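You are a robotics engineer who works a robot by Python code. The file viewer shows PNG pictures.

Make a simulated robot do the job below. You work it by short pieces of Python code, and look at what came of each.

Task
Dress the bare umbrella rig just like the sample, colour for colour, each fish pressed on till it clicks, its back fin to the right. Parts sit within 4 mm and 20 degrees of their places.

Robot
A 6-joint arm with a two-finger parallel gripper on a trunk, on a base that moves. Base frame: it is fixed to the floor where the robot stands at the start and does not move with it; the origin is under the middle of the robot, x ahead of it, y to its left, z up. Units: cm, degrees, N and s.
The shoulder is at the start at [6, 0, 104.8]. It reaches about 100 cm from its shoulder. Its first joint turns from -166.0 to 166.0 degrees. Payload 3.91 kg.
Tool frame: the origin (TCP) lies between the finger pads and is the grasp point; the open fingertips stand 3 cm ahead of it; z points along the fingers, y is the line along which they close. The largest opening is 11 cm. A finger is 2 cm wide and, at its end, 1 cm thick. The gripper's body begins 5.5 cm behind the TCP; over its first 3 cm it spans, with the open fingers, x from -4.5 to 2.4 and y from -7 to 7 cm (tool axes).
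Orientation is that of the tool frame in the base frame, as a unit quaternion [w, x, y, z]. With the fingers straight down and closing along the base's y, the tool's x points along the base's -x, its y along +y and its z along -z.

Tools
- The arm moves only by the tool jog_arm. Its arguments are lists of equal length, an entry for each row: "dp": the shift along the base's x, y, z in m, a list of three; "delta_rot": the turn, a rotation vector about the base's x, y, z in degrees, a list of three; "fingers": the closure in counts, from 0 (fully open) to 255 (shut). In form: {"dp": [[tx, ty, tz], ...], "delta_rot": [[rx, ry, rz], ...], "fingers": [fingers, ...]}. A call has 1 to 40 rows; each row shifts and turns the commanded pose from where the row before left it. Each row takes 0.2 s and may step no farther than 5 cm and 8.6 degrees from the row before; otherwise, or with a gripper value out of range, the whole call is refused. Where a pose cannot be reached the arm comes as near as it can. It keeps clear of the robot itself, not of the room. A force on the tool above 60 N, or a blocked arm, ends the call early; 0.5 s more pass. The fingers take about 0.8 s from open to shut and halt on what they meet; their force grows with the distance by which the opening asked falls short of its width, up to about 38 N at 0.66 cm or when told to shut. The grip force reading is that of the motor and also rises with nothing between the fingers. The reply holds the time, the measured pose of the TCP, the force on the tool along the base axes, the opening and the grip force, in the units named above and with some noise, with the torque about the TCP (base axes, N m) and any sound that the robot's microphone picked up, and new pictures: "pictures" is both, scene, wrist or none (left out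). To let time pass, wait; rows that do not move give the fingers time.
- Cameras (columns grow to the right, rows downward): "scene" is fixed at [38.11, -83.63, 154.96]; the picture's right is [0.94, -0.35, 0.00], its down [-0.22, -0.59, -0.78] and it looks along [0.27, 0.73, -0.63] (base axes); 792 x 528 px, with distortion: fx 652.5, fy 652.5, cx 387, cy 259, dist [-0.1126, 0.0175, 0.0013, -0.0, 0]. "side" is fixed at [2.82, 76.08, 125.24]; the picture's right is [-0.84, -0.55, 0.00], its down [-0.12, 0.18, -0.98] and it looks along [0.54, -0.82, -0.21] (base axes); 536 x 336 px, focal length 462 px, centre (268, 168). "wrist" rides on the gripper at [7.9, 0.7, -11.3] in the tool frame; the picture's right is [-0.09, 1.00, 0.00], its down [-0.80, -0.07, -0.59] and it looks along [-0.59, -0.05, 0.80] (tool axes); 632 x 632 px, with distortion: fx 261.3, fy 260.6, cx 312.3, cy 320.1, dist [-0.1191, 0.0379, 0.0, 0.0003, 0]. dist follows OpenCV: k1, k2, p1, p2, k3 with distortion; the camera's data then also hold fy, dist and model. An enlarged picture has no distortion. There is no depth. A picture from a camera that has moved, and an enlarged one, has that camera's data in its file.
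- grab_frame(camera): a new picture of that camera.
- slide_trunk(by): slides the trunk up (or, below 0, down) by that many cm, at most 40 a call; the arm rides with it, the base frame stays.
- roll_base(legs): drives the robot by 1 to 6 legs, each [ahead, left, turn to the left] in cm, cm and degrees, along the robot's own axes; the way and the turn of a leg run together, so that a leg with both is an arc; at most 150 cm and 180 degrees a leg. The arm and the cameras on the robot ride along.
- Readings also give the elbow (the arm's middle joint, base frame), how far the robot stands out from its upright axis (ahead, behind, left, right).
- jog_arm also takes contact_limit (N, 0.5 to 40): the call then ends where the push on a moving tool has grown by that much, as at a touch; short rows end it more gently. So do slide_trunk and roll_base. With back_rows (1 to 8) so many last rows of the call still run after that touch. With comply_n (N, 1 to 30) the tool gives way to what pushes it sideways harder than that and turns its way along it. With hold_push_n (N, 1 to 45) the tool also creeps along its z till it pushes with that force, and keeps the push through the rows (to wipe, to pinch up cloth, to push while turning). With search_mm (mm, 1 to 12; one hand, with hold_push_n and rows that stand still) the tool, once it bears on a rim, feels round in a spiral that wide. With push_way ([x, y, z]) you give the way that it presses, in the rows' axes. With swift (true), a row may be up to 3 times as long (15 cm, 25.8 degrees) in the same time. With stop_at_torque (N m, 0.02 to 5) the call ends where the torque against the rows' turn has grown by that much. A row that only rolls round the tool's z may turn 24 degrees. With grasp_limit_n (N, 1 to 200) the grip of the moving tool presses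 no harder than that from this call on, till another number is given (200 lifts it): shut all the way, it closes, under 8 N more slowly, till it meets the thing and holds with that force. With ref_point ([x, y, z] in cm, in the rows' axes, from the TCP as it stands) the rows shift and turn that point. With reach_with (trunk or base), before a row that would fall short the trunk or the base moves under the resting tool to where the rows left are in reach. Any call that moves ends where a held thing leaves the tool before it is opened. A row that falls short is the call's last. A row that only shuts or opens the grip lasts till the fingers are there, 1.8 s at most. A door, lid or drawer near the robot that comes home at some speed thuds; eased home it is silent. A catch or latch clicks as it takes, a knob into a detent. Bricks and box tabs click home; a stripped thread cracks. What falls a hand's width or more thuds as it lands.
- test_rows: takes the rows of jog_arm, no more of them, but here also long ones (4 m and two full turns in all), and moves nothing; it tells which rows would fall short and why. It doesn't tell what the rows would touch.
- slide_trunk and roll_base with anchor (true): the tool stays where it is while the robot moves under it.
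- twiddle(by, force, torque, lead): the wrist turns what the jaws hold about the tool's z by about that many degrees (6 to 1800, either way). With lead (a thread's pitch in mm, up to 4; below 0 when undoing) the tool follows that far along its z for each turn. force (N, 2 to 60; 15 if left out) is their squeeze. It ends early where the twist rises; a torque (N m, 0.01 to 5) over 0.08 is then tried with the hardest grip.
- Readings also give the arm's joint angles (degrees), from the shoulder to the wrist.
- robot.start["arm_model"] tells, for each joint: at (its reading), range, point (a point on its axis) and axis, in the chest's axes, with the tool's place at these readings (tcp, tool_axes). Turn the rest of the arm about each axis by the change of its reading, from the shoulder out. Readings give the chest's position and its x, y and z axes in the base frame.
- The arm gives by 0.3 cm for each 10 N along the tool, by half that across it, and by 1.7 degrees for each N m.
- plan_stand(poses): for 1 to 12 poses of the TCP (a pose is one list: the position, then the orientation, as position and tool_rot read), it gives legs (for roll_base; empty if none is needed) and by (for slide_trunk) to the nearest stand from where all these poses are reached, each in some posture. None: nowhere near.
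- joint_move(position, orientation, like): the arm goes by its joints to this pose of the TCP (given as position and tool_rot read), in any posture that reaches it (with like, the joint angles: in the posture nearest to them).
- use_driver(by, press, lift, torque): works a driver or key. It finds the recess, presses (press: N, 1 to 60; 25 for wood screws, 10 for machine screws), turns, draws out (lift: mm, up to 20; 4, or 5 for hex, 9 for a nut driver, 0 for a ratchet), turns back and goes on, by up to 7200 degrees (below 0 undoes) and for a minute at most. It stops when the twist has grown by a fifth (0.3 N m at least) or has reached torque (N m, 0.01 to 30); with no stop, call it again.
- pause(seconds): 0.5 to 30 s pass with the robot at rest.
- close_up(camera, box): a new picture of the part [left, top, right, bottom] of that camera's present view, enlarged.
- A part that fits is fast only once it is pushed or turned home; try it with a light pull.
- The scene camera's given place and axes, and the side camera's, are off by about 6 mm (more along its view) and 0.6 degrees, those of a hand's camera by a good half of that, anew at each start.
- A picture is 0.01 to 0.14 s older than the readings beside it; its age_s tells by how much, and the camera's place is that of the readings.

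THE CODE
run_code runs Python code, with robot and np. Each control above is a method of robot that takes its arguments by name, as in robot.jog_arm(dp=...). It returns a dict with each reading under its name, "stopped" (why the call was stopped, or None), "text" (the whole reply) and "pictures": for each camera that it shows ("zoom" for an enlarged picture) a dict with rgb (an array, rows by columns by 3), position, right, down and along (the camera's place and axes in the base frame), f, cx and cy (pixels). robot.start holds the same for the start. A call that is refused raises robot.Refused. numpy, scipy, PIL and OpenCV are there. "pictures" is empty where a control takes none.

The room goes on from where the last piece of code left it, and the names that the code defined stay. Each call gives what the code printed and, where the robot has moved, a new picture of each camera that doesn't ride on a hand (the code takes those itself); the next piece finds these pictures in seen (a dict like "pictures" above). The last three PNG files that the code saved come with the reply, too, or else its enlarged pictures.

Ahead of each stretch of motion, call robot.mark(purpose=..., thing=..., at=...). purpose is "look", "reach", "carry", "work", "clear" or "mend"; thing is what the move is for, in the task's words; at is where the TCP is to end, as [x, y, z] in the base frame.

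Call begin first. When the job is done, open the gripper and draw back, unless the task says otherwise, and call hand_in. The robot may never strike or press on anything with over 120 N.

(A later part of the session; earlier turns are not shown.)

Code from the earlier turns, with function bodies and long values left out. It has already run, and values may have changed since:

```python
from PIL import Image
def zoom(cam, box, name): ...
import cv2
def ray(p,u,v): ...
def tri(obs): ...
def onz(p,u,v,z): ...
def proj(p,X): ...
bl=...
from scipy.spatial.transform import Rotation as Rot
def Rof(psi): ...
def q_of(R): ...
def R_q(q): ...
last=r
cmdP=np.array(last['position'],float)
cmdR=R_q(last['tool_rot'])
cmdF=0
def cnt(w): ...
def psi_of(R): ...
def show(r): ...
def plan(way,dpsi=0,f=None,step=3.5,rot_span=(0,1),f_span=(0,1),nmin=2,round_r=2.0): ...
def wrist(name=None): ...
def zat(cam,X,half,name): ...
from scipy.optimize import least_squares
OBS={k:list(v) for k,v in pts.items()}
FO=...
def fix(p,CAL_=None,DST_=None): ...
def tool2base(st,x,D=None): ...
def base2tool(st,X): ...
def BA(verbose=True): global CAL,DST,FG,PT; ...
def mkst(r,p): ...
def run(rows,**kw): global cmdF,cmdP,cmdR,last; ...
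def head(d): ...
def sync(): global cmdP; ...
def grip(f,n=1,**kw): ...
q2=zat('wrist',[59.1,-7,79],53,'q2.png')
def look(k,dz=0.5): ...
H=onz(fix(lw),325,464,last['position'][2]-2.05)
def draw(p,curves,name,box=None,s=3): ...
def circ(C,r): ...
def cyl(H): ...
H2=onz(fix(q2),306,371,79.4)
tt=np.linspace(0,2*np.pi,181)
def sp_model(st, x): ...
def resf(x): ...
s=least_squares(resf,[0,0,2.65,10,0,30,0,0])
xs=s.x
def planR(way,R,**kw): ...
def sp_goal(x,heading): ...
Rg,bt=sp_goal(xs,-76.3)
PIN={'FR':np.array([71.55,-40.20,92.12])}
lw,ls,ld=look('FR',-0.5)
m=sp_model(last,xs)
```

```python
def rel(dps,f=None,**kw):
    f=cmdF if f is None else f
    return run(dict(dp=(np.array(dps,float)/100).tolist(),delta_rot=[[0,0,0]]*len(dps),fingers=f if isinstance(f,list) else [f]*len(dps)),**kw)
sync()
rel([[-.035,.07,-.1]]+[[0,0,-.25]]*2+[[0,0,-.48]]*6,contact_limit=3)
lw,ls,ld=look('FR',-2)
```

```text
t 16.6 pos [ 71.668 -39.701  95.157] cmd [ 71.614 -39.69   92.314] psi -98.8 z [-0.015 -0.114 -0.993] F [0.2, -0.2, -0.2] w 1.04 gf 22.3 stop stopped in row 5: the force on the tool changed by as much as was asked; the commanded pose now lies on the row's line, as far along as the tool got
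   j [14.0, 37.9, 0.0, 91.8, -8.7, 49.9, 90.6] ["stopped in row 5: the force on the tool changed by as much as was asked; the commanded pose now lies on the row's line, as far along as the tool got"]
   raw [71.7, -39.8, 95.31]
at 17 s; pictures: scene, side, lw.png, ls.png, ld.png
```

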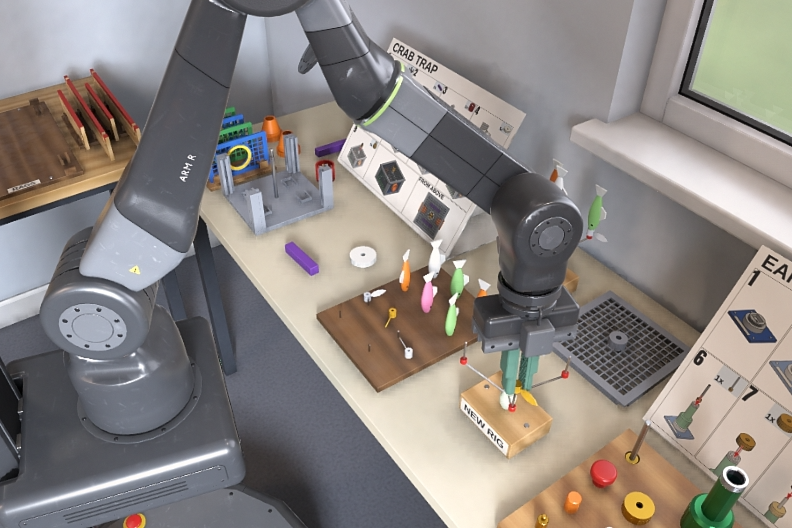

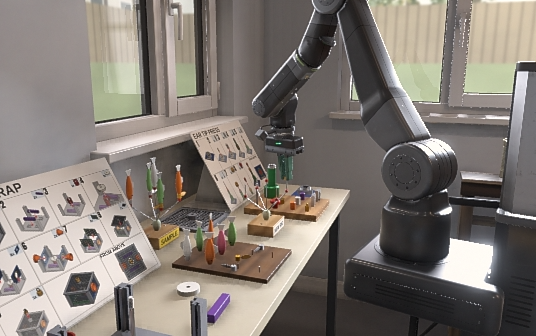

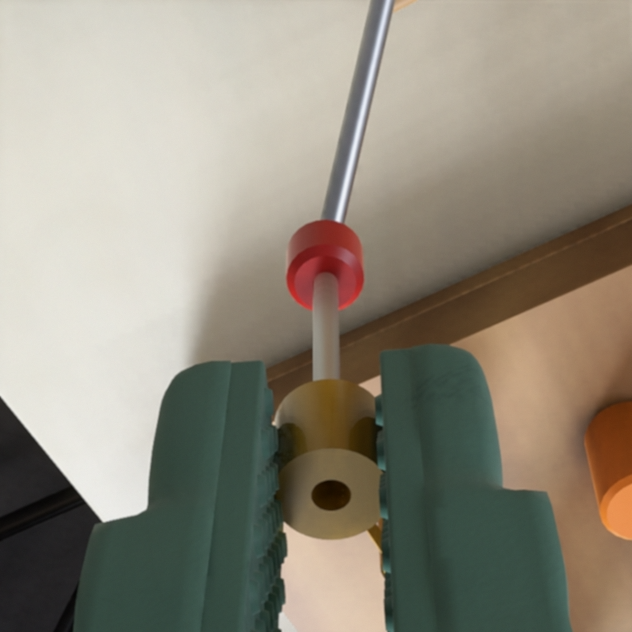

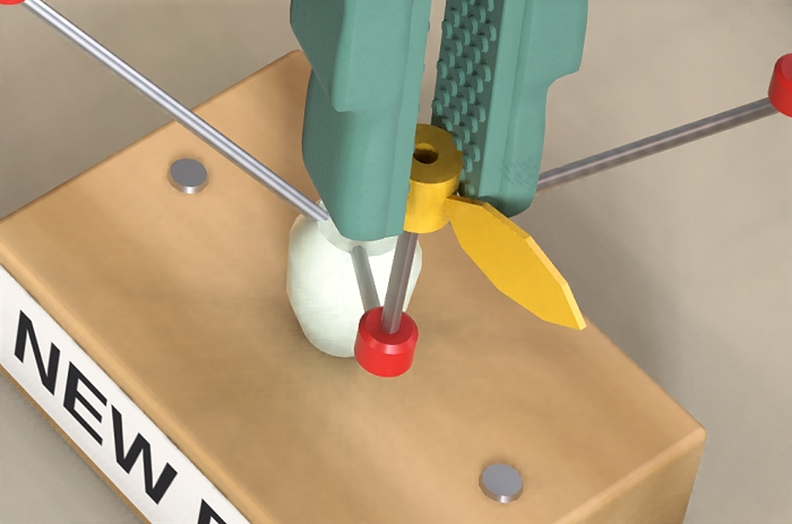

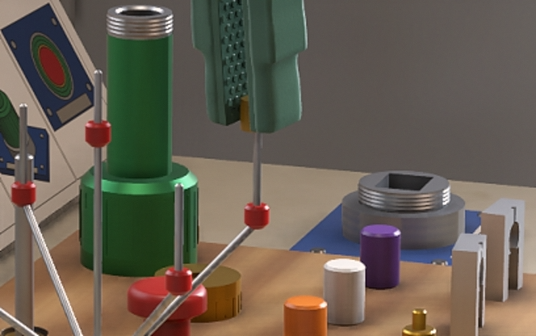

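```python
m=sp_model(last,xs);print(m['tc'],m['bc'])
draw(lw,[m['top'],m['hole'],m['bot'],circ(PIN['FR']-[0,0,3.2],.145),circ(PIN['FR'],.145)],'o1.png',(170,200,470,570),2)
draw(ls,[m['top'],m['hole'],m['bot'],m['tip'],np.array([PIN['FR']+[0,0,1],PIN['FR']-[0,0,3.2]])],'o3.png',(300,100,620,400),3)
```

```text
[ 71.598 -40.145  93.024] [ 71.602 -40.143  91.824]
at 17 s; pictures: o1.png, o3.png
```

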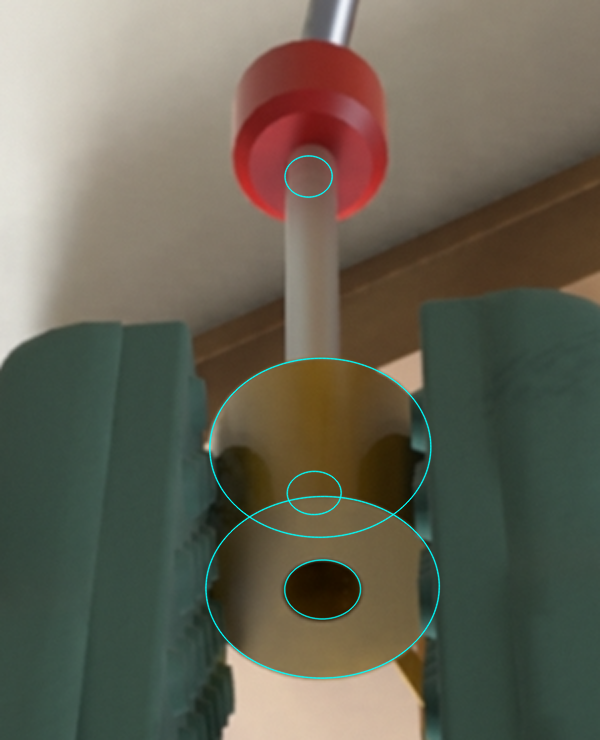

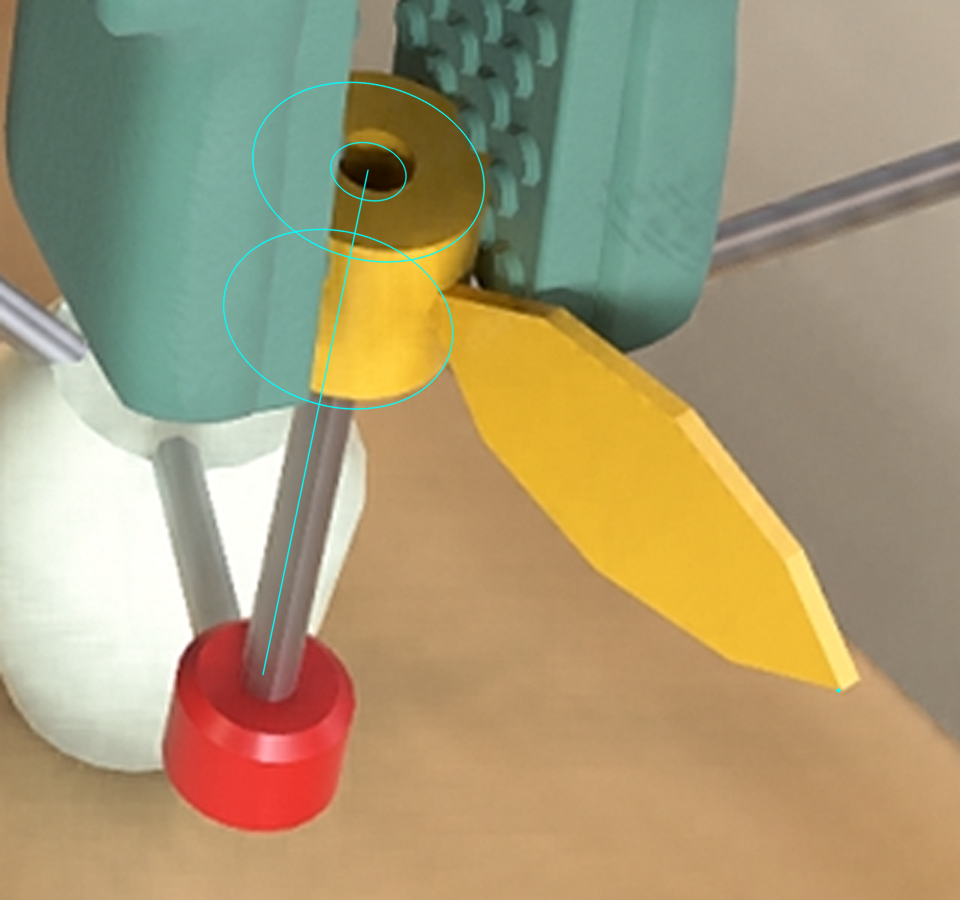

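```python
rel([[-.03,0,-.2]]+[[0,0,-.45]]*6,contact_limit=5)
lw,ls,ld=look('FR',-2)
```

```text
t 18.5 pos [ 71.567 -39.753  93.327] cmd [ 71.638 -39.701  92.257] psi -98.8 z [-0.017 -0.114 -0.993] F [0.8, -0.6, -1.3] w 1.04 gf 22.5 stop stopped in row 7: the force on the tool changed by as much as was asked; the commanded pose now lies on the row's line, as far along as the tool got
   j [14.0, 39.7, 0.0, 92.6, -9.2, 47.3, 91.2] ["stopped in row 7: the force on the tool changed by as much as was asked; the commanded pose now lies on the row's line, as far along as the tool got"]
   raw [71.68, -39.73, 93.32]
at 18 s; pictures: scene, side, lw.png, ls.png, ld.png
```

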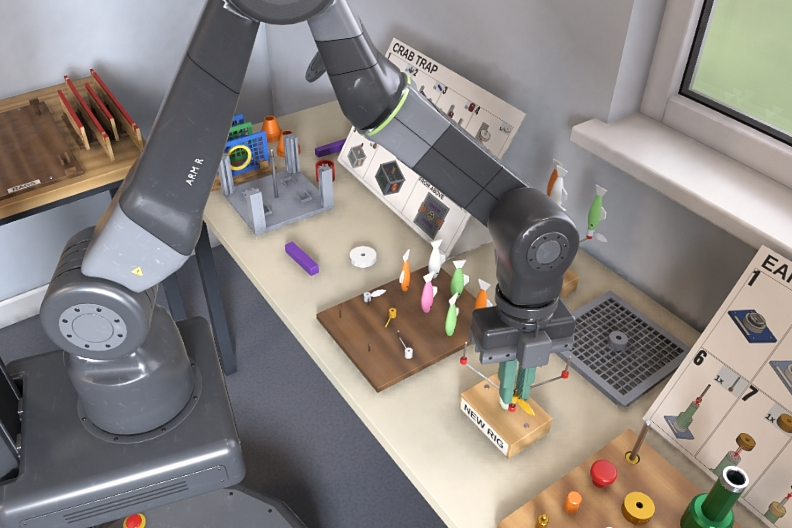

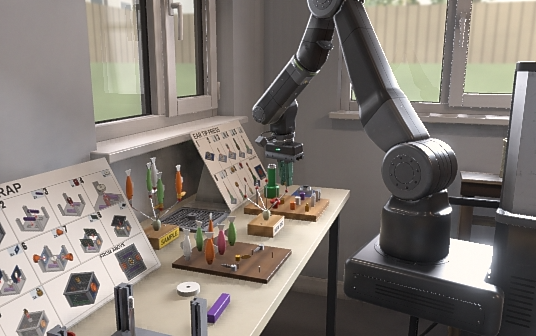

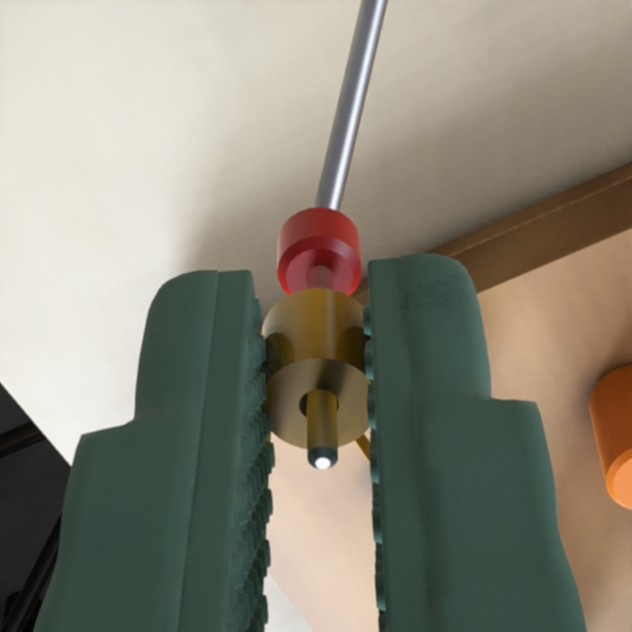

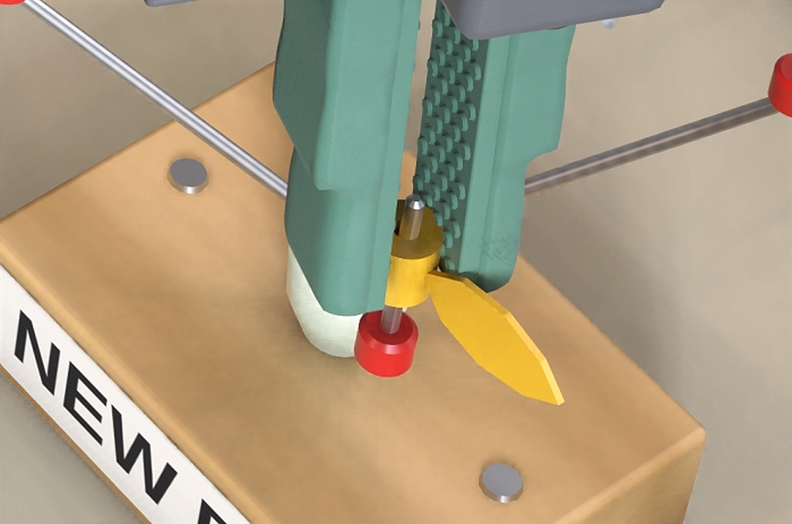

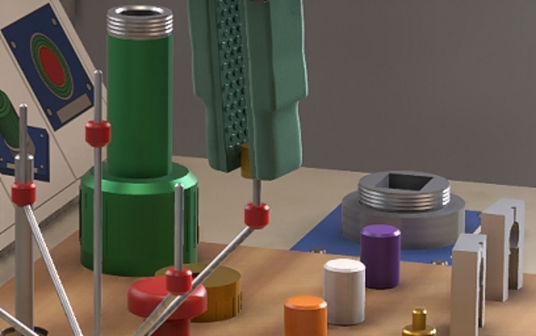

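```python
rel([[.04,0.01,-.3],[0,0,-.4],[0,0,-.32]],contact_limit=10)
lw,ls,ld=look('FR',-2)
```

```text
t 19.4 pos [ 71.699 -39.746  92.385] cmd [ 71.607 -39.743  92.307] psi -98.8 z [-0.016 -0.114 -0.993] F [-0.1, -0.4, 0.2] w 1.04 gf 22.2 stop None
   j [14.0, 40.8, 0.0, 92.9, -9.4, 46.0, 91.5] []
   raw [71.87, -39.71, 92.35]
at 19 s; pictures: scene, side, lw.png, ls.png, ld.png
```

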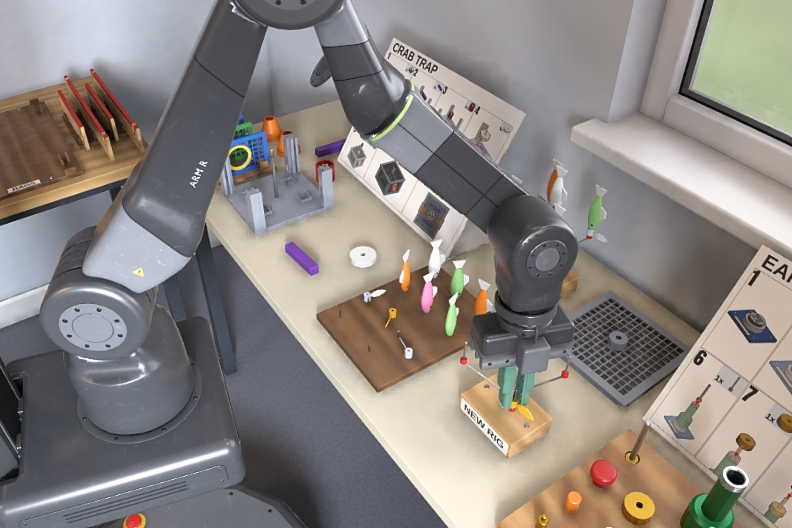

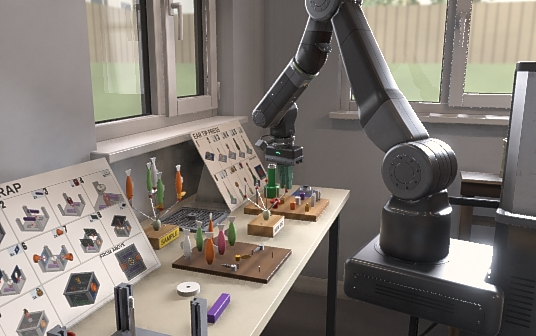

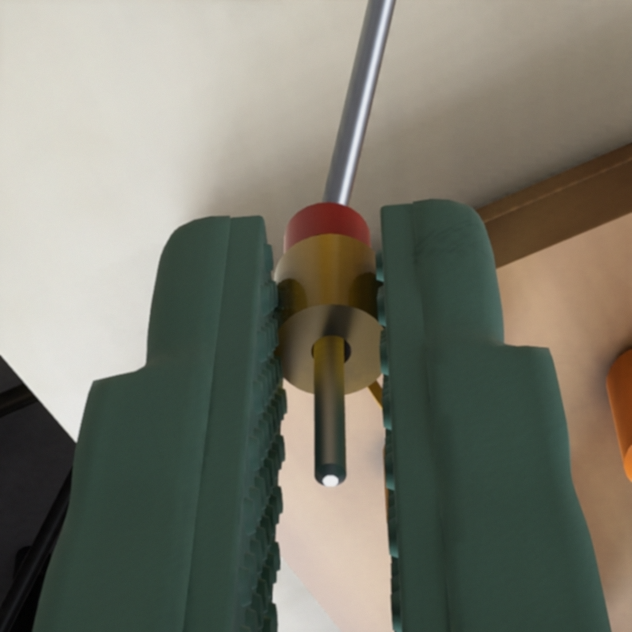

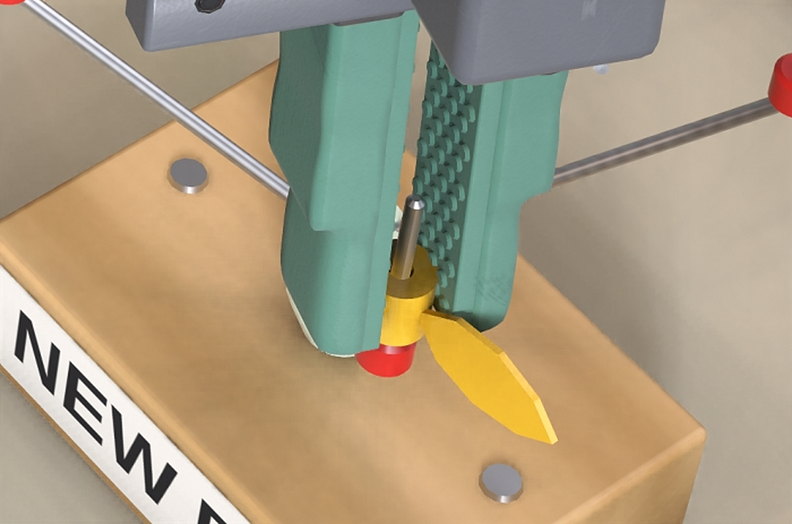

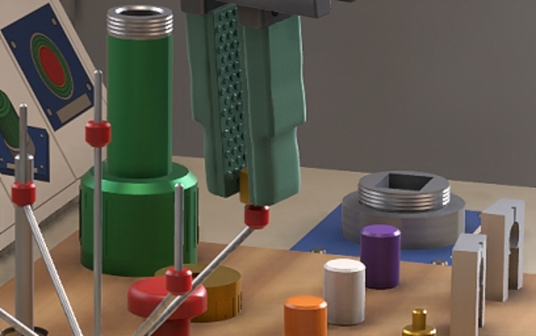

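```python
OBS['FRtip'].append((lw,330.5,481))
robot.mark(purpose='clear',thing='gold spinner blade',at=[71.7,-39.7,98])
grip(cnt(2.5))
sync()
robot.mark(purpose='reach',thing='silver spinner blade',at=[66.47,-18.9,81.4])
run(planR([[cmdP[0],cmdP[1],99],[67.3,-22.5,98.5],[66.47,-18.9,91],[66.47,-18.9,83.8]],Rof(-111),step=3.5,rot_span=(.15,.7),round_r=3))
q1=zat('wrist',PT['sv2'],53,'q1.png'); q3=zat('scene',PT['sv2'],50,'q3.png'); q4=zat('scene',PT['FRbead']+[0,0,1],50,'q4.png')
print(proj(fix(q1),PT['sv2']))
```

```text
t 20.4 pos [ 71.718 -39.76   92.402] cmd [ 71.607 -39.743  92.307] psi -98.8 z [-0.017 -0.113 -0.993] F [-0.5, 0.7, 0.8] w 2.53 gf 0.1 stop None
   j [14.0, 40.8, 0.0, 92.8, -9.3, 46.1, 91.5] ['mean force: [-0.71, 0.05, 0.04]']
   raw [71.89, -39.73, 92.37]
t 24.2 pos [ 66.454 -19.018  83.801] cmd [ 66.47 -18.9   83.8 ] psi -111.0 z [ 0.    -0.002 -1.   ] F [-0.2, -0.5, 0.6] w 2.53 gf 0.0 stop None
   j [-10.6, 44.9, 0.0, 108.3, -0.3, 26.8, 122.2] []
   raw [66.46, -18.86, 83.89]
[327.023 346.945]
at 24 s; pictures: scene, side, q1.png, q3.png, q4.png
```

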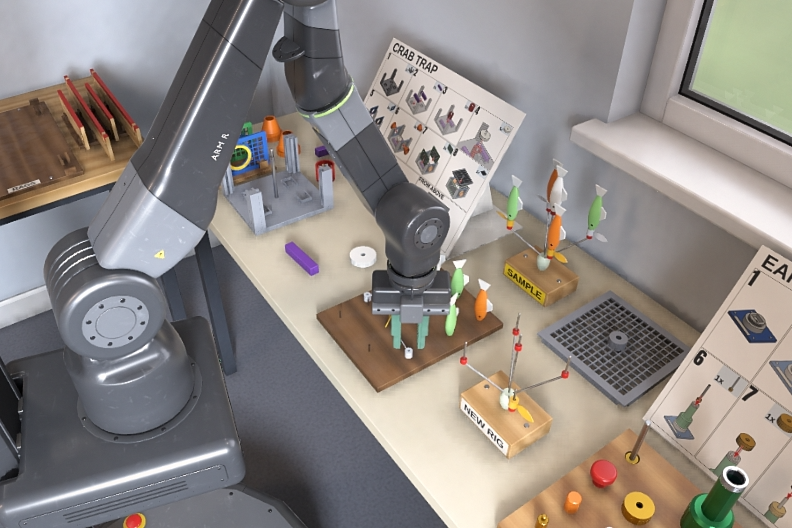

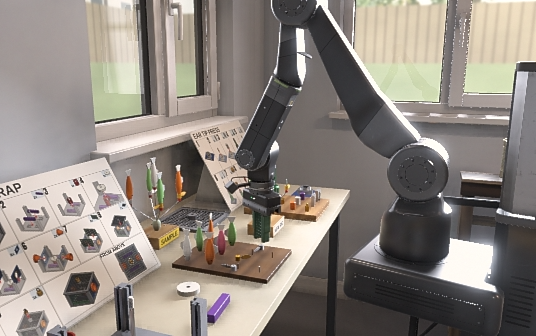

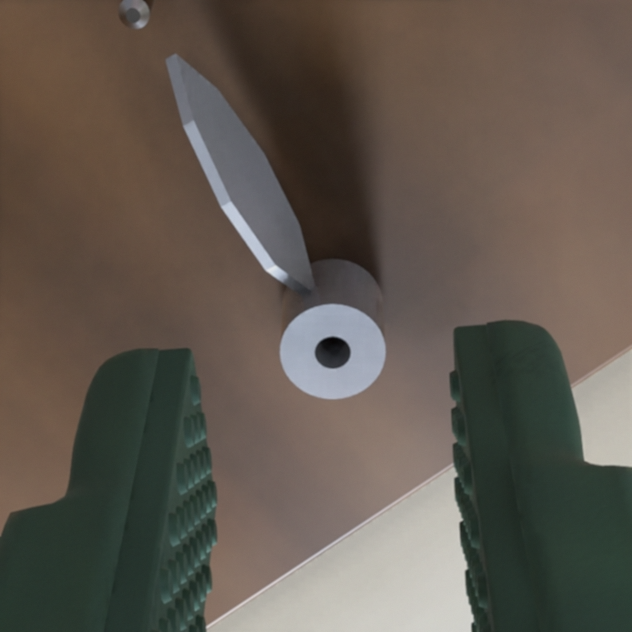

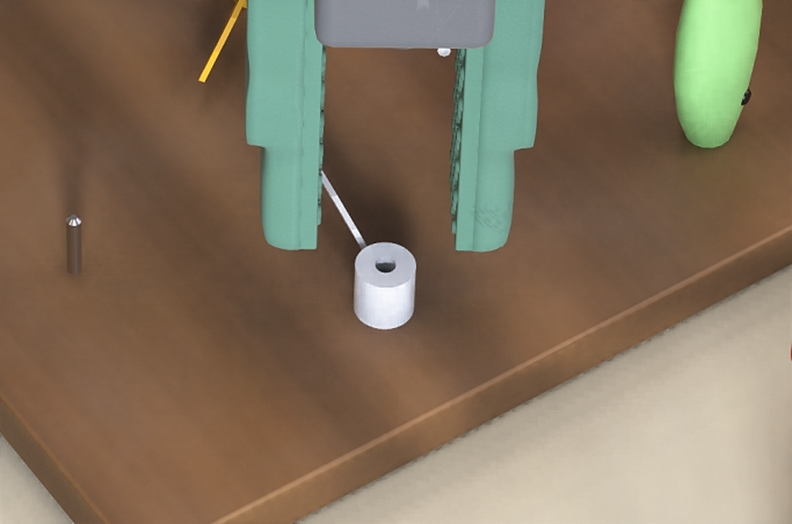

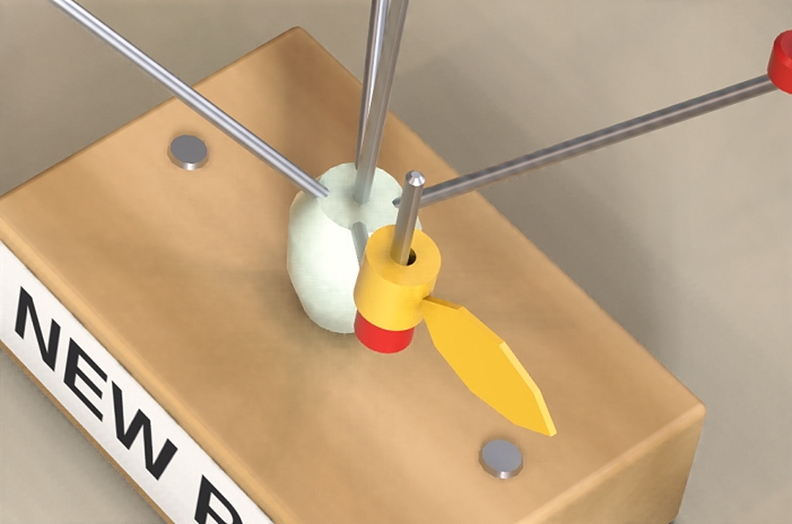

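```python
print('FR blade',head(onz(fix(q4),553,433,89.55)-PT['FRtip']))
H=onz(fix(q1),333,352,79.4);print(H,head(onz(fix(q1),171,57,78.9)-H))
OBS['sv2']+=[(q1,333,352)];OBS['p2']+=[(q1,132,16)]
FO+=[(q1,1,-1,190,348),(q1,1,1,454,328),(q3,-1,-1,317,249),(q3,-1,1,456,250)]
sync();T=np.r_[H[:2],81.42]-cmdR.apply([.2,0,0])
run(plan([T+[0,0,1.5],T],step=1.0,nmin=4))
grip(255,grasp_limit_n=20)
q2=zat('wrist',H,53,'q2.png'); q3=zat('scene',H,50,'q3.png')
```

```text
FR blade -75.87327699508113
[ 66.506 -18.988  79.4  ] 91.99951555070821
t 25.5 pos [ 66.408 -18.807  81.34 ] cmd [ 66.434 -19.174  81.42 ] psi -111.0 z [-0.    -0.001 -1.   ] F [-0.3, 0.0, -0.1] w 2.53 gf 0.0 stop None
   j [-10.6, 48.6, 0.0, 108.1, -0.4, 23.3, 122.3] []
   raw [66.53, -19.06, 81.38]
t 27.0 pos [ 66.406 -18.974  81.363] cmd [ 66.434 -19.174  81.42 ] psi -111.0 z [-0.002  0.002 -1.   ] F [0.0, 0.0, 0.2] w 1.07 gf 19.3 stop None
   j [-10.4, 48.6, 0.0, 107.8, 0.2, 23.7, 121.5] ['mean force: [0.24, -0.04, 0.07]']
   raw [66.58, -19.09, 81.36]
at 27 s; pictures: scene, side, q2.png, q3.png
```

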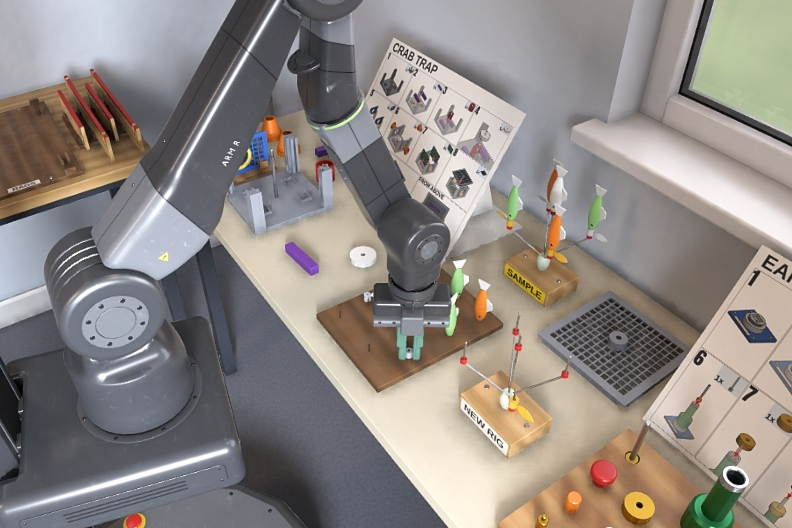

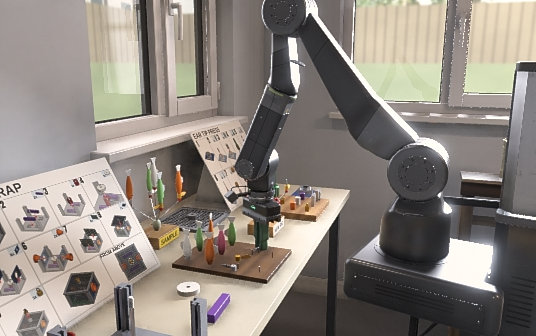

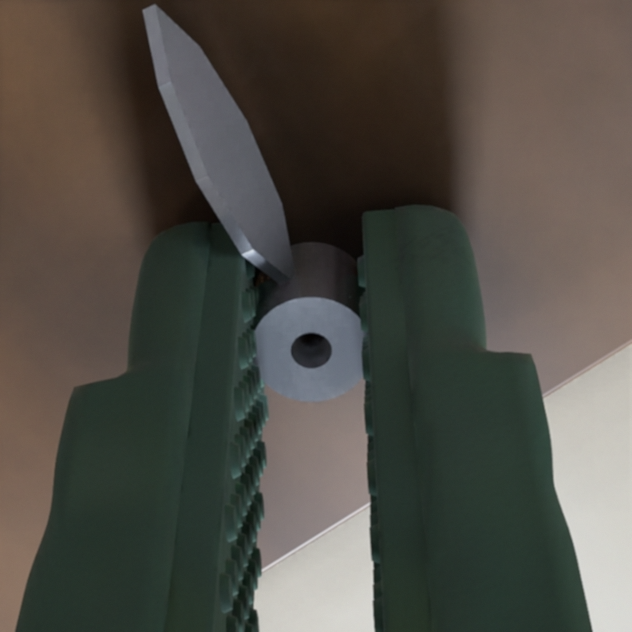

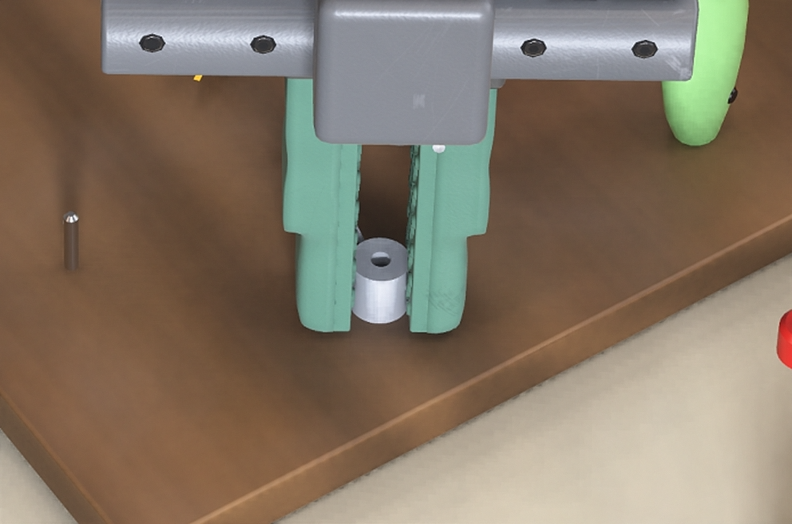

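```python
H=onz(fix(q2),311.5,350,79.4);ht=base2tool(last,H);bh=head(onz(fix(q2),149,8,78.9)-H);print(ht,bh)
xs=np.array([ht[0],ht[1],ht[2]+.6,0,0,bh-psi_of(R_q(last['tool_rot']))])
for k in ('FL','BL','BR'): PIN[k]=np.r_[PT[k+'tip'][:2]+[.02,.04],92.12]
PIN['C']=np.r_[PT['Ctip'][:2]+[.02,.04],94.85]
Rg,bt=sp_goal(xs,103.7);T=PIN['BL']+[0,0,.55]-Rg.apply(bt)
def still(rows,n=2):
    for i in range(n): rows['dp'].append([0,0,0]);rows['delta_rot'].append([0,0,0]);rows['fingers'].append(rows['fingers'][-1])
    return rows
sync()
robot.mark(purpose='carry',thing='silver spinner blade',at=[float(T[0]),float(T[1]),92.2])
run(still(planR([[cmdP[0],cmdP[1],92],[73,-24.2,99.5],[T[0],T[1],99.5],T],Rg,step=3.2,rot_span=(.2,.8),round_r=3),1))
def check(k):
    global lw,ls,ld,m
    lw,ls,ld=look(k,-.5);m=sp_model(last,xs);print(m['tc'],m['bc'],PIN[k])
    draw(lw,[m['top'],m['hole'],m['bot'],circ(np.r_[m['bc'][:2],88.92],.15)],'lw.png',(170,130,470,500),2)
    draw(ls,[m['top'],m['hole'],np.array([m['tc'],np.r_[m['bc'][:2],88.92]])],'ls.png',(250,100,550,470),2)
check('BL')
```

```text
[ 0.018 -0.004  1.963] 87.80801682674414
t 30.0 pos [ 78.536 -28.567  95.753] cmd [ 78.566 -28.583  95.833] psi -95.2 z [-0.002  0.002 -1.   ] F [-1.2, 0.3, -0.3] w 1.07 gf 19.8 stop None
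   j [2.8, 41.0, 0.0, 82.5, 0.1, 56.5, 92.5] []
   raw [78.66, -28.51, 95.95]
[ 78.53  -28.544  93.791] [ 78.527 -28.541  92.591] [ 78.564 -28.564  92.12 ]
at 30 s; pictures: scene, side, ld.png, lw.png, ls.png
```

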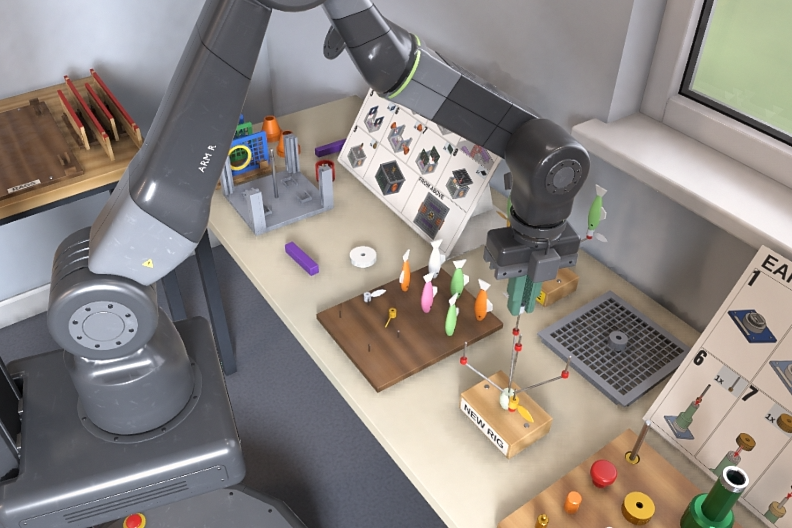

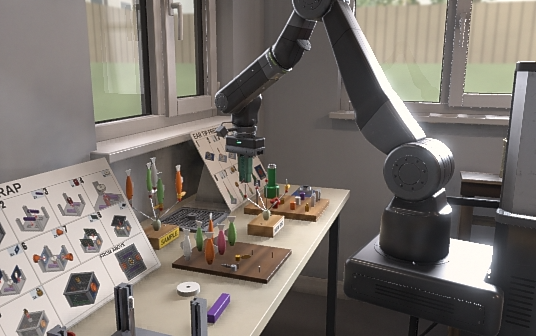

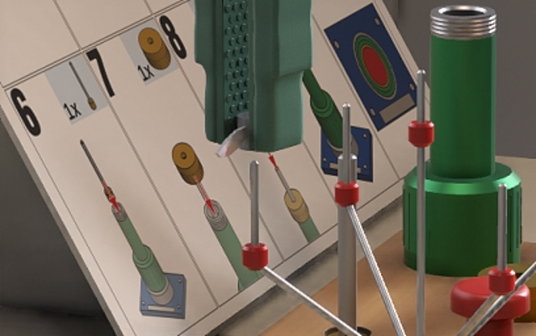

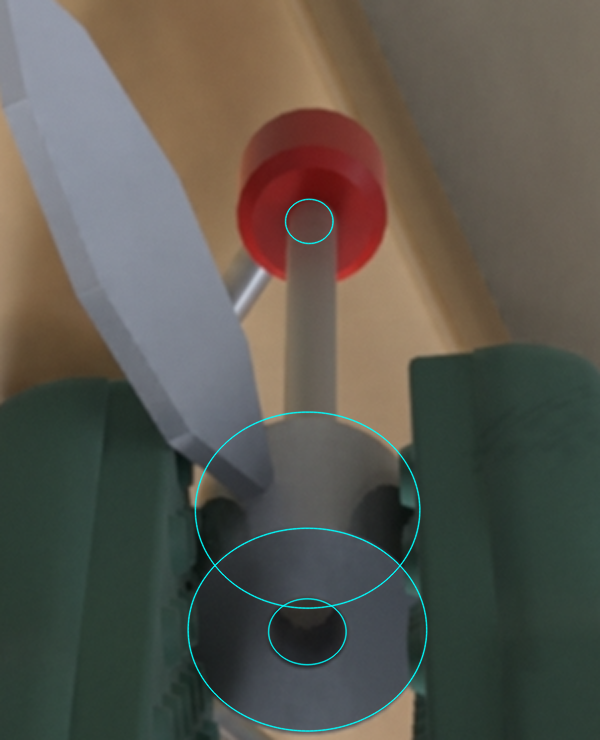

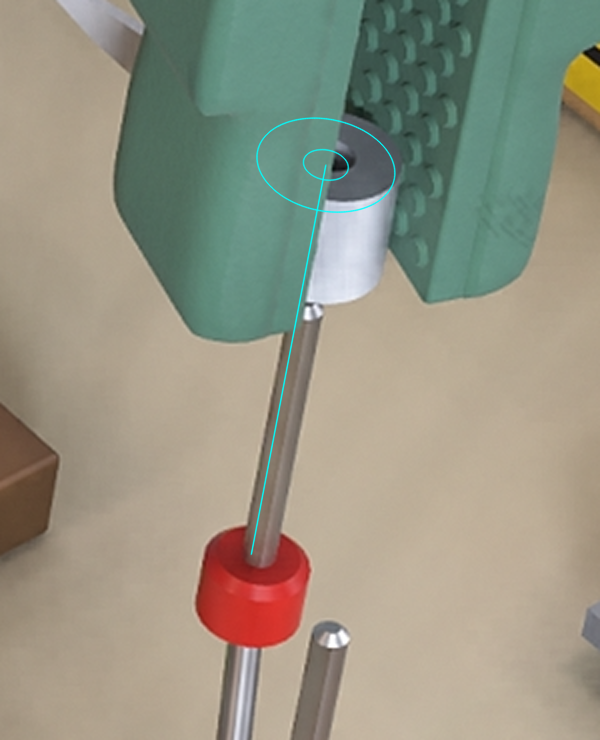

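```python
sync()
rel([[.03,0,-.2]]+[[0,0,-.25]]*2+[[0,0,-.41]]*7,contact_limit=9)
lw,ls,ld=look('BL',-2)
```

```text
t 32.4 pos [ 78.537 -28.56   92.339] cmd [ 78.566 -28.567  92.183] psi -95.1 z [ 0.001  0.005 -1.   ] F [0.5, 2.2, 1.1] w 1.07 gf 19.8 stop None
   j [3.0, 44.1, 0.0, 83.9, 0.2, 51.9, 92.3] []
   raw [78.57, -28.65, 92.37]
at 32 s; pictures: scene, side, lw.png, ls.png, ld.png
```

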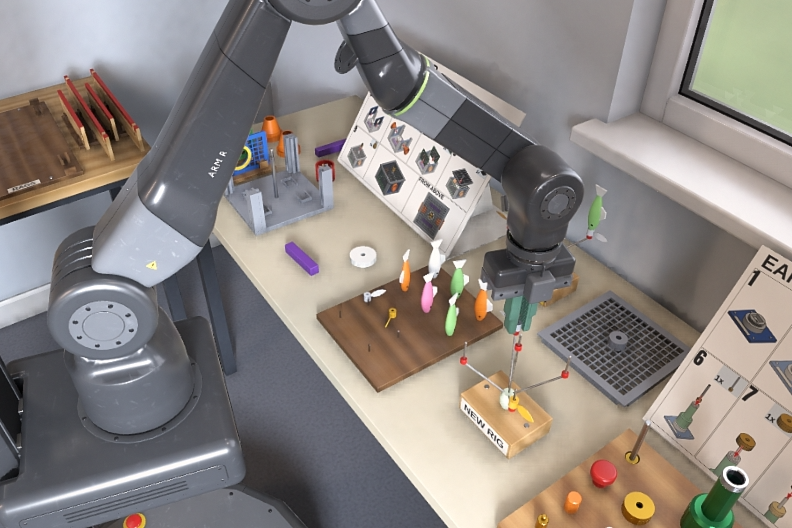

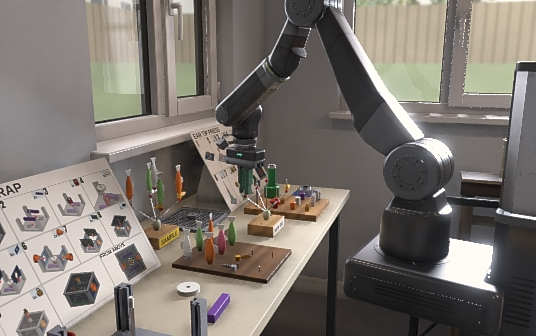

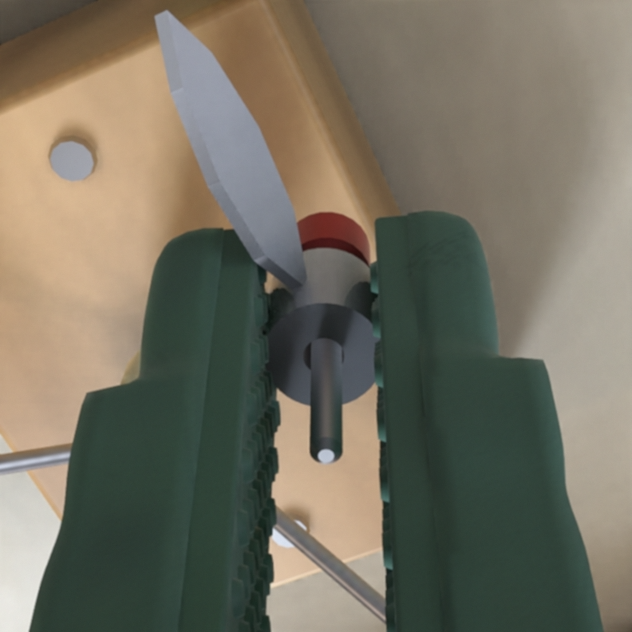

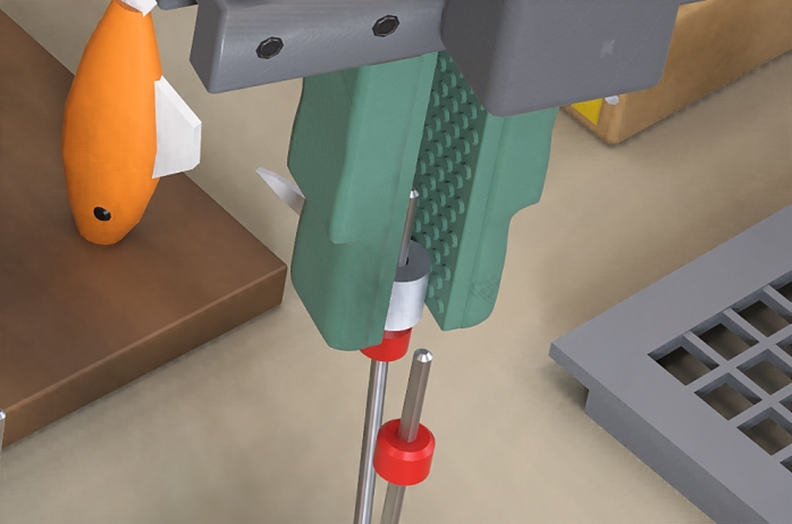

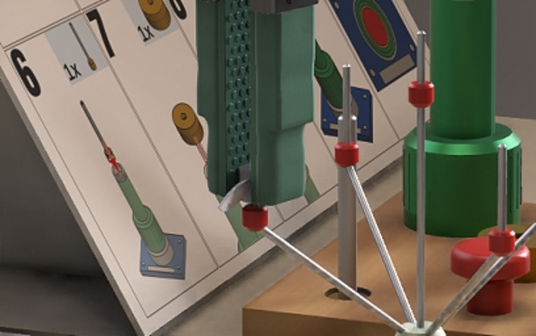

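```python
OBS['BLtip'].append((lw,326,456)); print('tip',onz(fix(lw),326,456,92.12))
robot.mark(purpose='clear',thing='silver spinner blade',at=[78.5,-28.6,98])
grip(cnt(2.9))
sync();Rg=Rof(34);T=np.r_[PT['sv1'][:2],83.6]+Rg.apply([-.42,0,0])
robot.mark(purpose='reach',thing='silver spinner blade',at=[float(T[0]),float(T[1]),81.4])
run(still(planR([[cmdP[0],cmdP[1],99.5],[T[0],T[1],94],T],Rg,step=3.5,rot_span=(.12,.85),round_r=3),2))
q1=zat('wrist',PT['sv1'],53,'q1.png'); q3=zat('scene',PT['sv1'],50,'q3.png'); q4=zat('scene',PT['BLbead']+[0,0,1],50,'q4.png')
print(proj(fix(q1),PT['sv1']),proj(fix(q1),PT['p1']))
```

```text
tip [ 78.561 -28.521  92.12 ]
t 33.2 pos [ 78.435 -28.784  92.259] cmd [ 78.566 -28.567  92.183] psi -95.2 z [-0.001  0.005 -1.   ] F [0.6, 0.2, 0.0] w 2.85 gf 0.1 stop None
   j [3.1, 44.2, 0.0, 83.9, 0.2, 51.9, 92.2] ['mean force: [0.43, 1.23, 0.38]']
   raw [78.67, -28.71, 92.32]
t 38.5 pos [65.119 -3.977 83.611] cmd [65.054 -4.236 83.6  ] psi 33.6 z [-0.005 -0.004 -1.   ] F [1.0, 0.2, -0.2] w 2.85 gf 0.0 stop None
   j [-31.3, 46.1, 0.0, 104.9, -0.1, 29.2, -2.0] ['mean force: [0.18, 0.12, -0.09]']
   raw [65.31, -4.01, 83.73]
[327.817 348.519] [227.574 286.508]
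at 39 s; pictures: scene, side, q1.png, q3.png, q4.png
```

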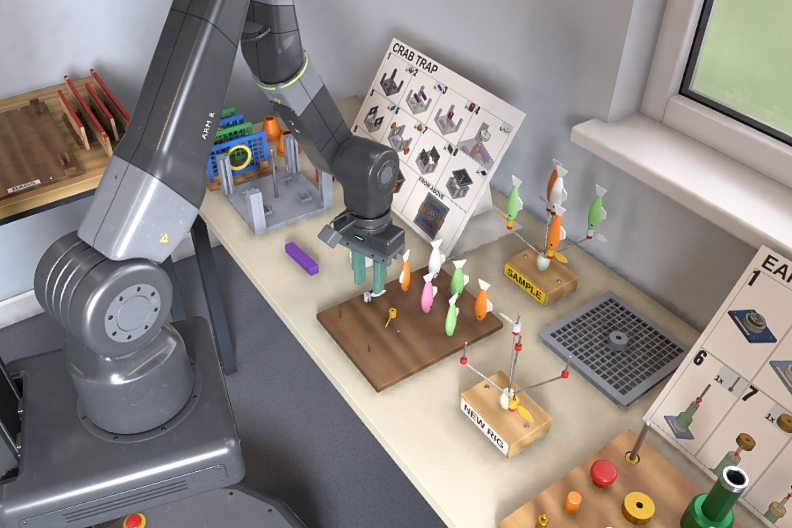

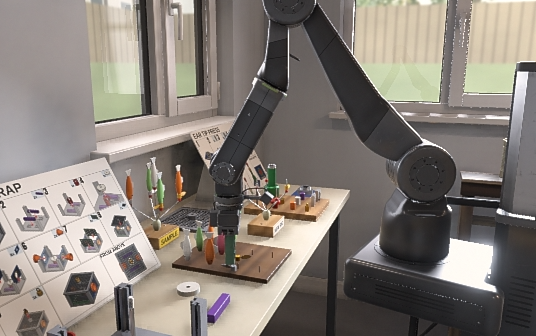

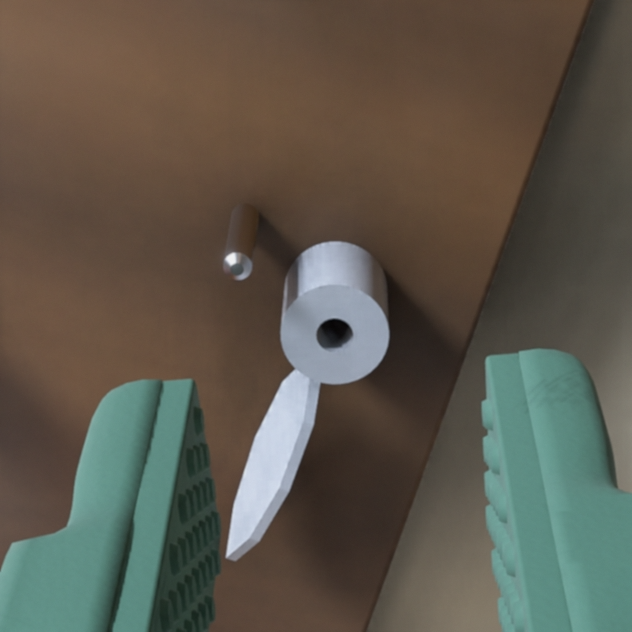

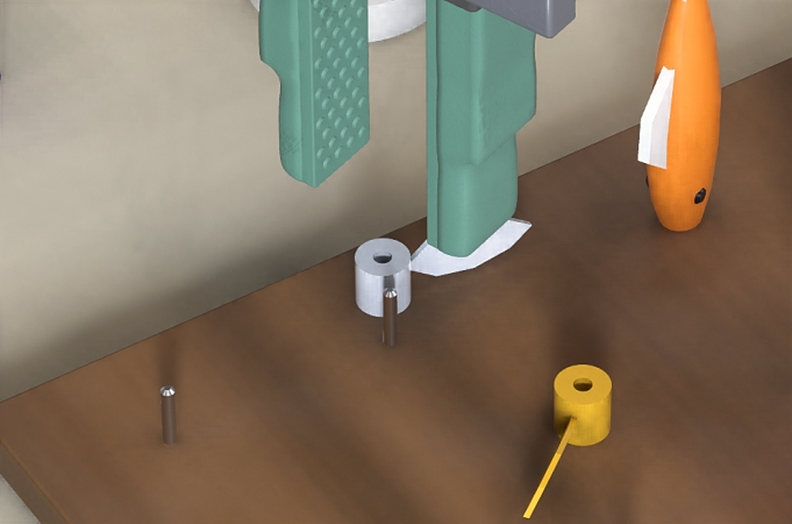

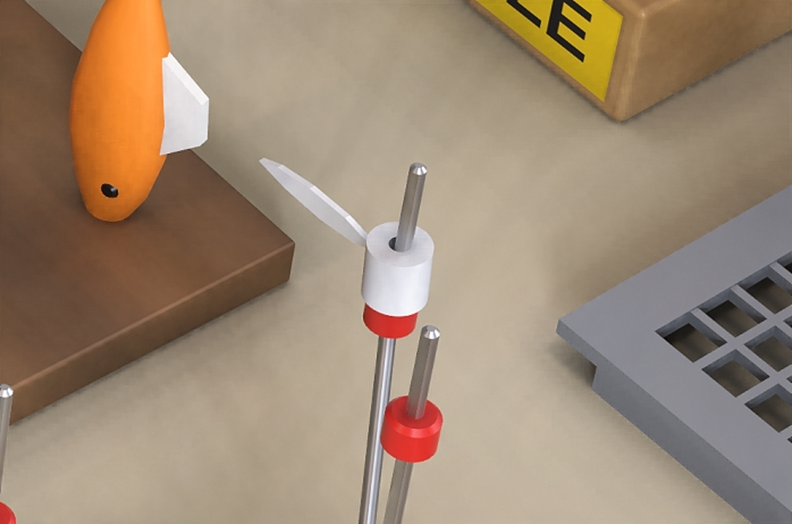

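```python
print('BL blade',head(onz(fix(q4),263,160,89.55)-PT['BLtip']))
OBS['sv1']+=[(q1,335,334)];OBS['p1']+=[(q1,237,269)]
FO+=[(q1,1,-1,193,379),(q1,1,1,486,357),(q3,1,1,314,187),(q3,-1,1,370,137),(q3,1,-1,427,243)]
H=onz(fix(q1),335,334,79.4);Pp=onz(fix(q1),237,269,79.69);print(H,base2tool(last,H),base2tool(last,Pp))
d=H-tool2base(last,[.45,0,2.6]);d[2]=81.42-83.66;print(d)
def sync(w=.5):
    global cmdP
    cmdP=cmdP+w*((np.array(last['position'])+last['raw'])/2-cmdP)
sync(1)
run(still(plan([cmdP+[d[0],d[1],-.7],cmdP+d],step=.8,nmin=4),2))
q2=zat('wrist',H,53,'q2.png'); q3=zat('scene',H,50,'q3.png'); q5=zat('side',H,34,'q5.png')
```

```text
BL blade 105.61108310429033
[64.513 -4.484 79.4  ] [ 0.759 -0.082  4.216] [ 1.732 -1.024  3.933]
[-0.219 -0.246 -2.24 ]
t 40.3 pos [65.021 -4.202 81.276] cmd [64.995 -4.24  81.43 ] psi 33.6 z [-0.007 -0.004 -1.   ] F [0.2, 0.2, 1.3] w 2.85 gf 0.0 stop None
   j [-31.2, 49.4, 0.0, 105.3, -0.2, 25.5, -2.1] ['mean force: [0.12, 0.01, -0.09]']
   raw [64.99, -4.22, 81.32]
at 40 s; pictures: scene, side, q2.png, q3.png, q5.png
```

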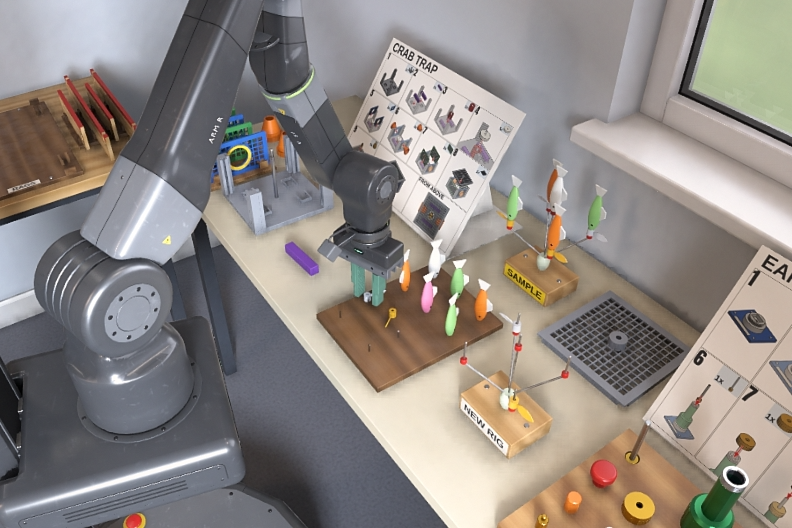

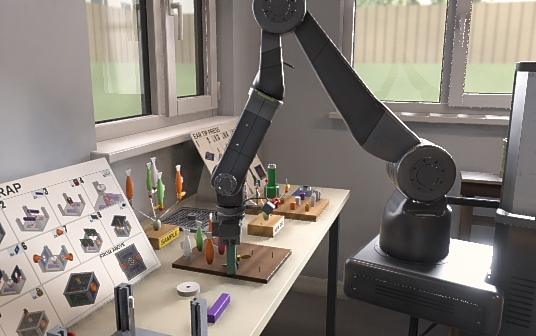

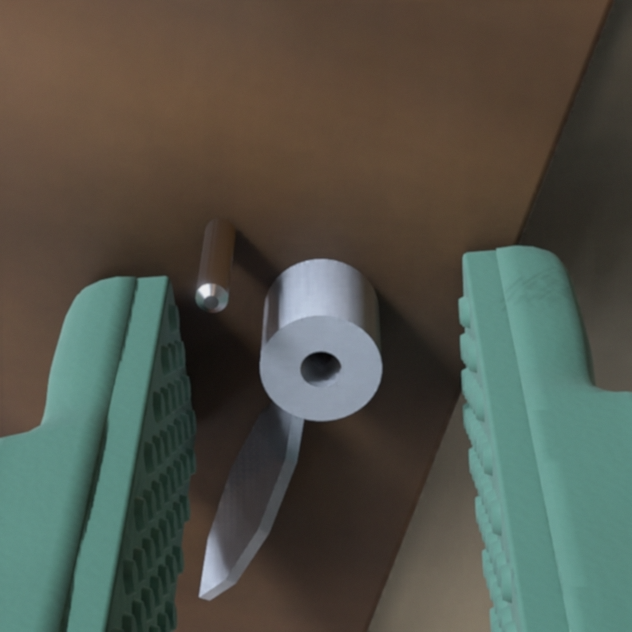

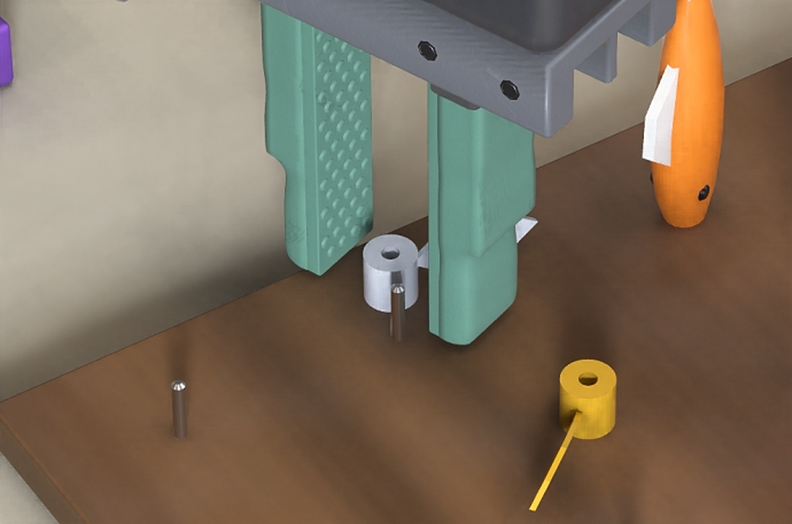

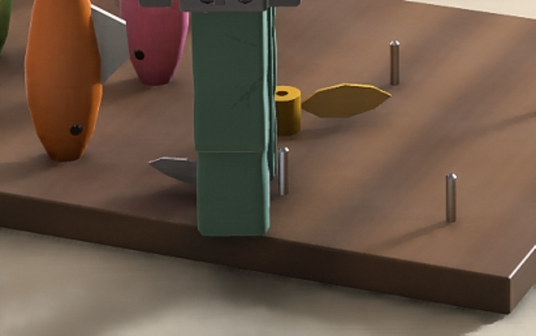

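```python
H=onz(fix(q2),321,369,79.4);print(base2tool(last,H))
grip(255,grasp_limit_n=20)
q2=zat('wrist',H,53,'q2.png'); q3=zat('scene',H,50,'q3.png')
```

```text
[0.404 0.003 1.879]
t 41.7 pos [65.006 -4.335 81.327] cmd [64.995 -4.24  81.43 ] psi 34.0 z [-0.007 -0.002 -1.   ] F [-0.7, -0.3, 0.7] w 1.11 gf 17.9 stop None
   j [-30.9, 49.4, 0.0, 105.2, 0.2, 25.7, -3.0] ['mean force: [0.1, -0.11, 0.09]']
   raw [65.07, -4.27, 81.43]
at 42 s; pictures: scene, side, q2.png, q3.png
```

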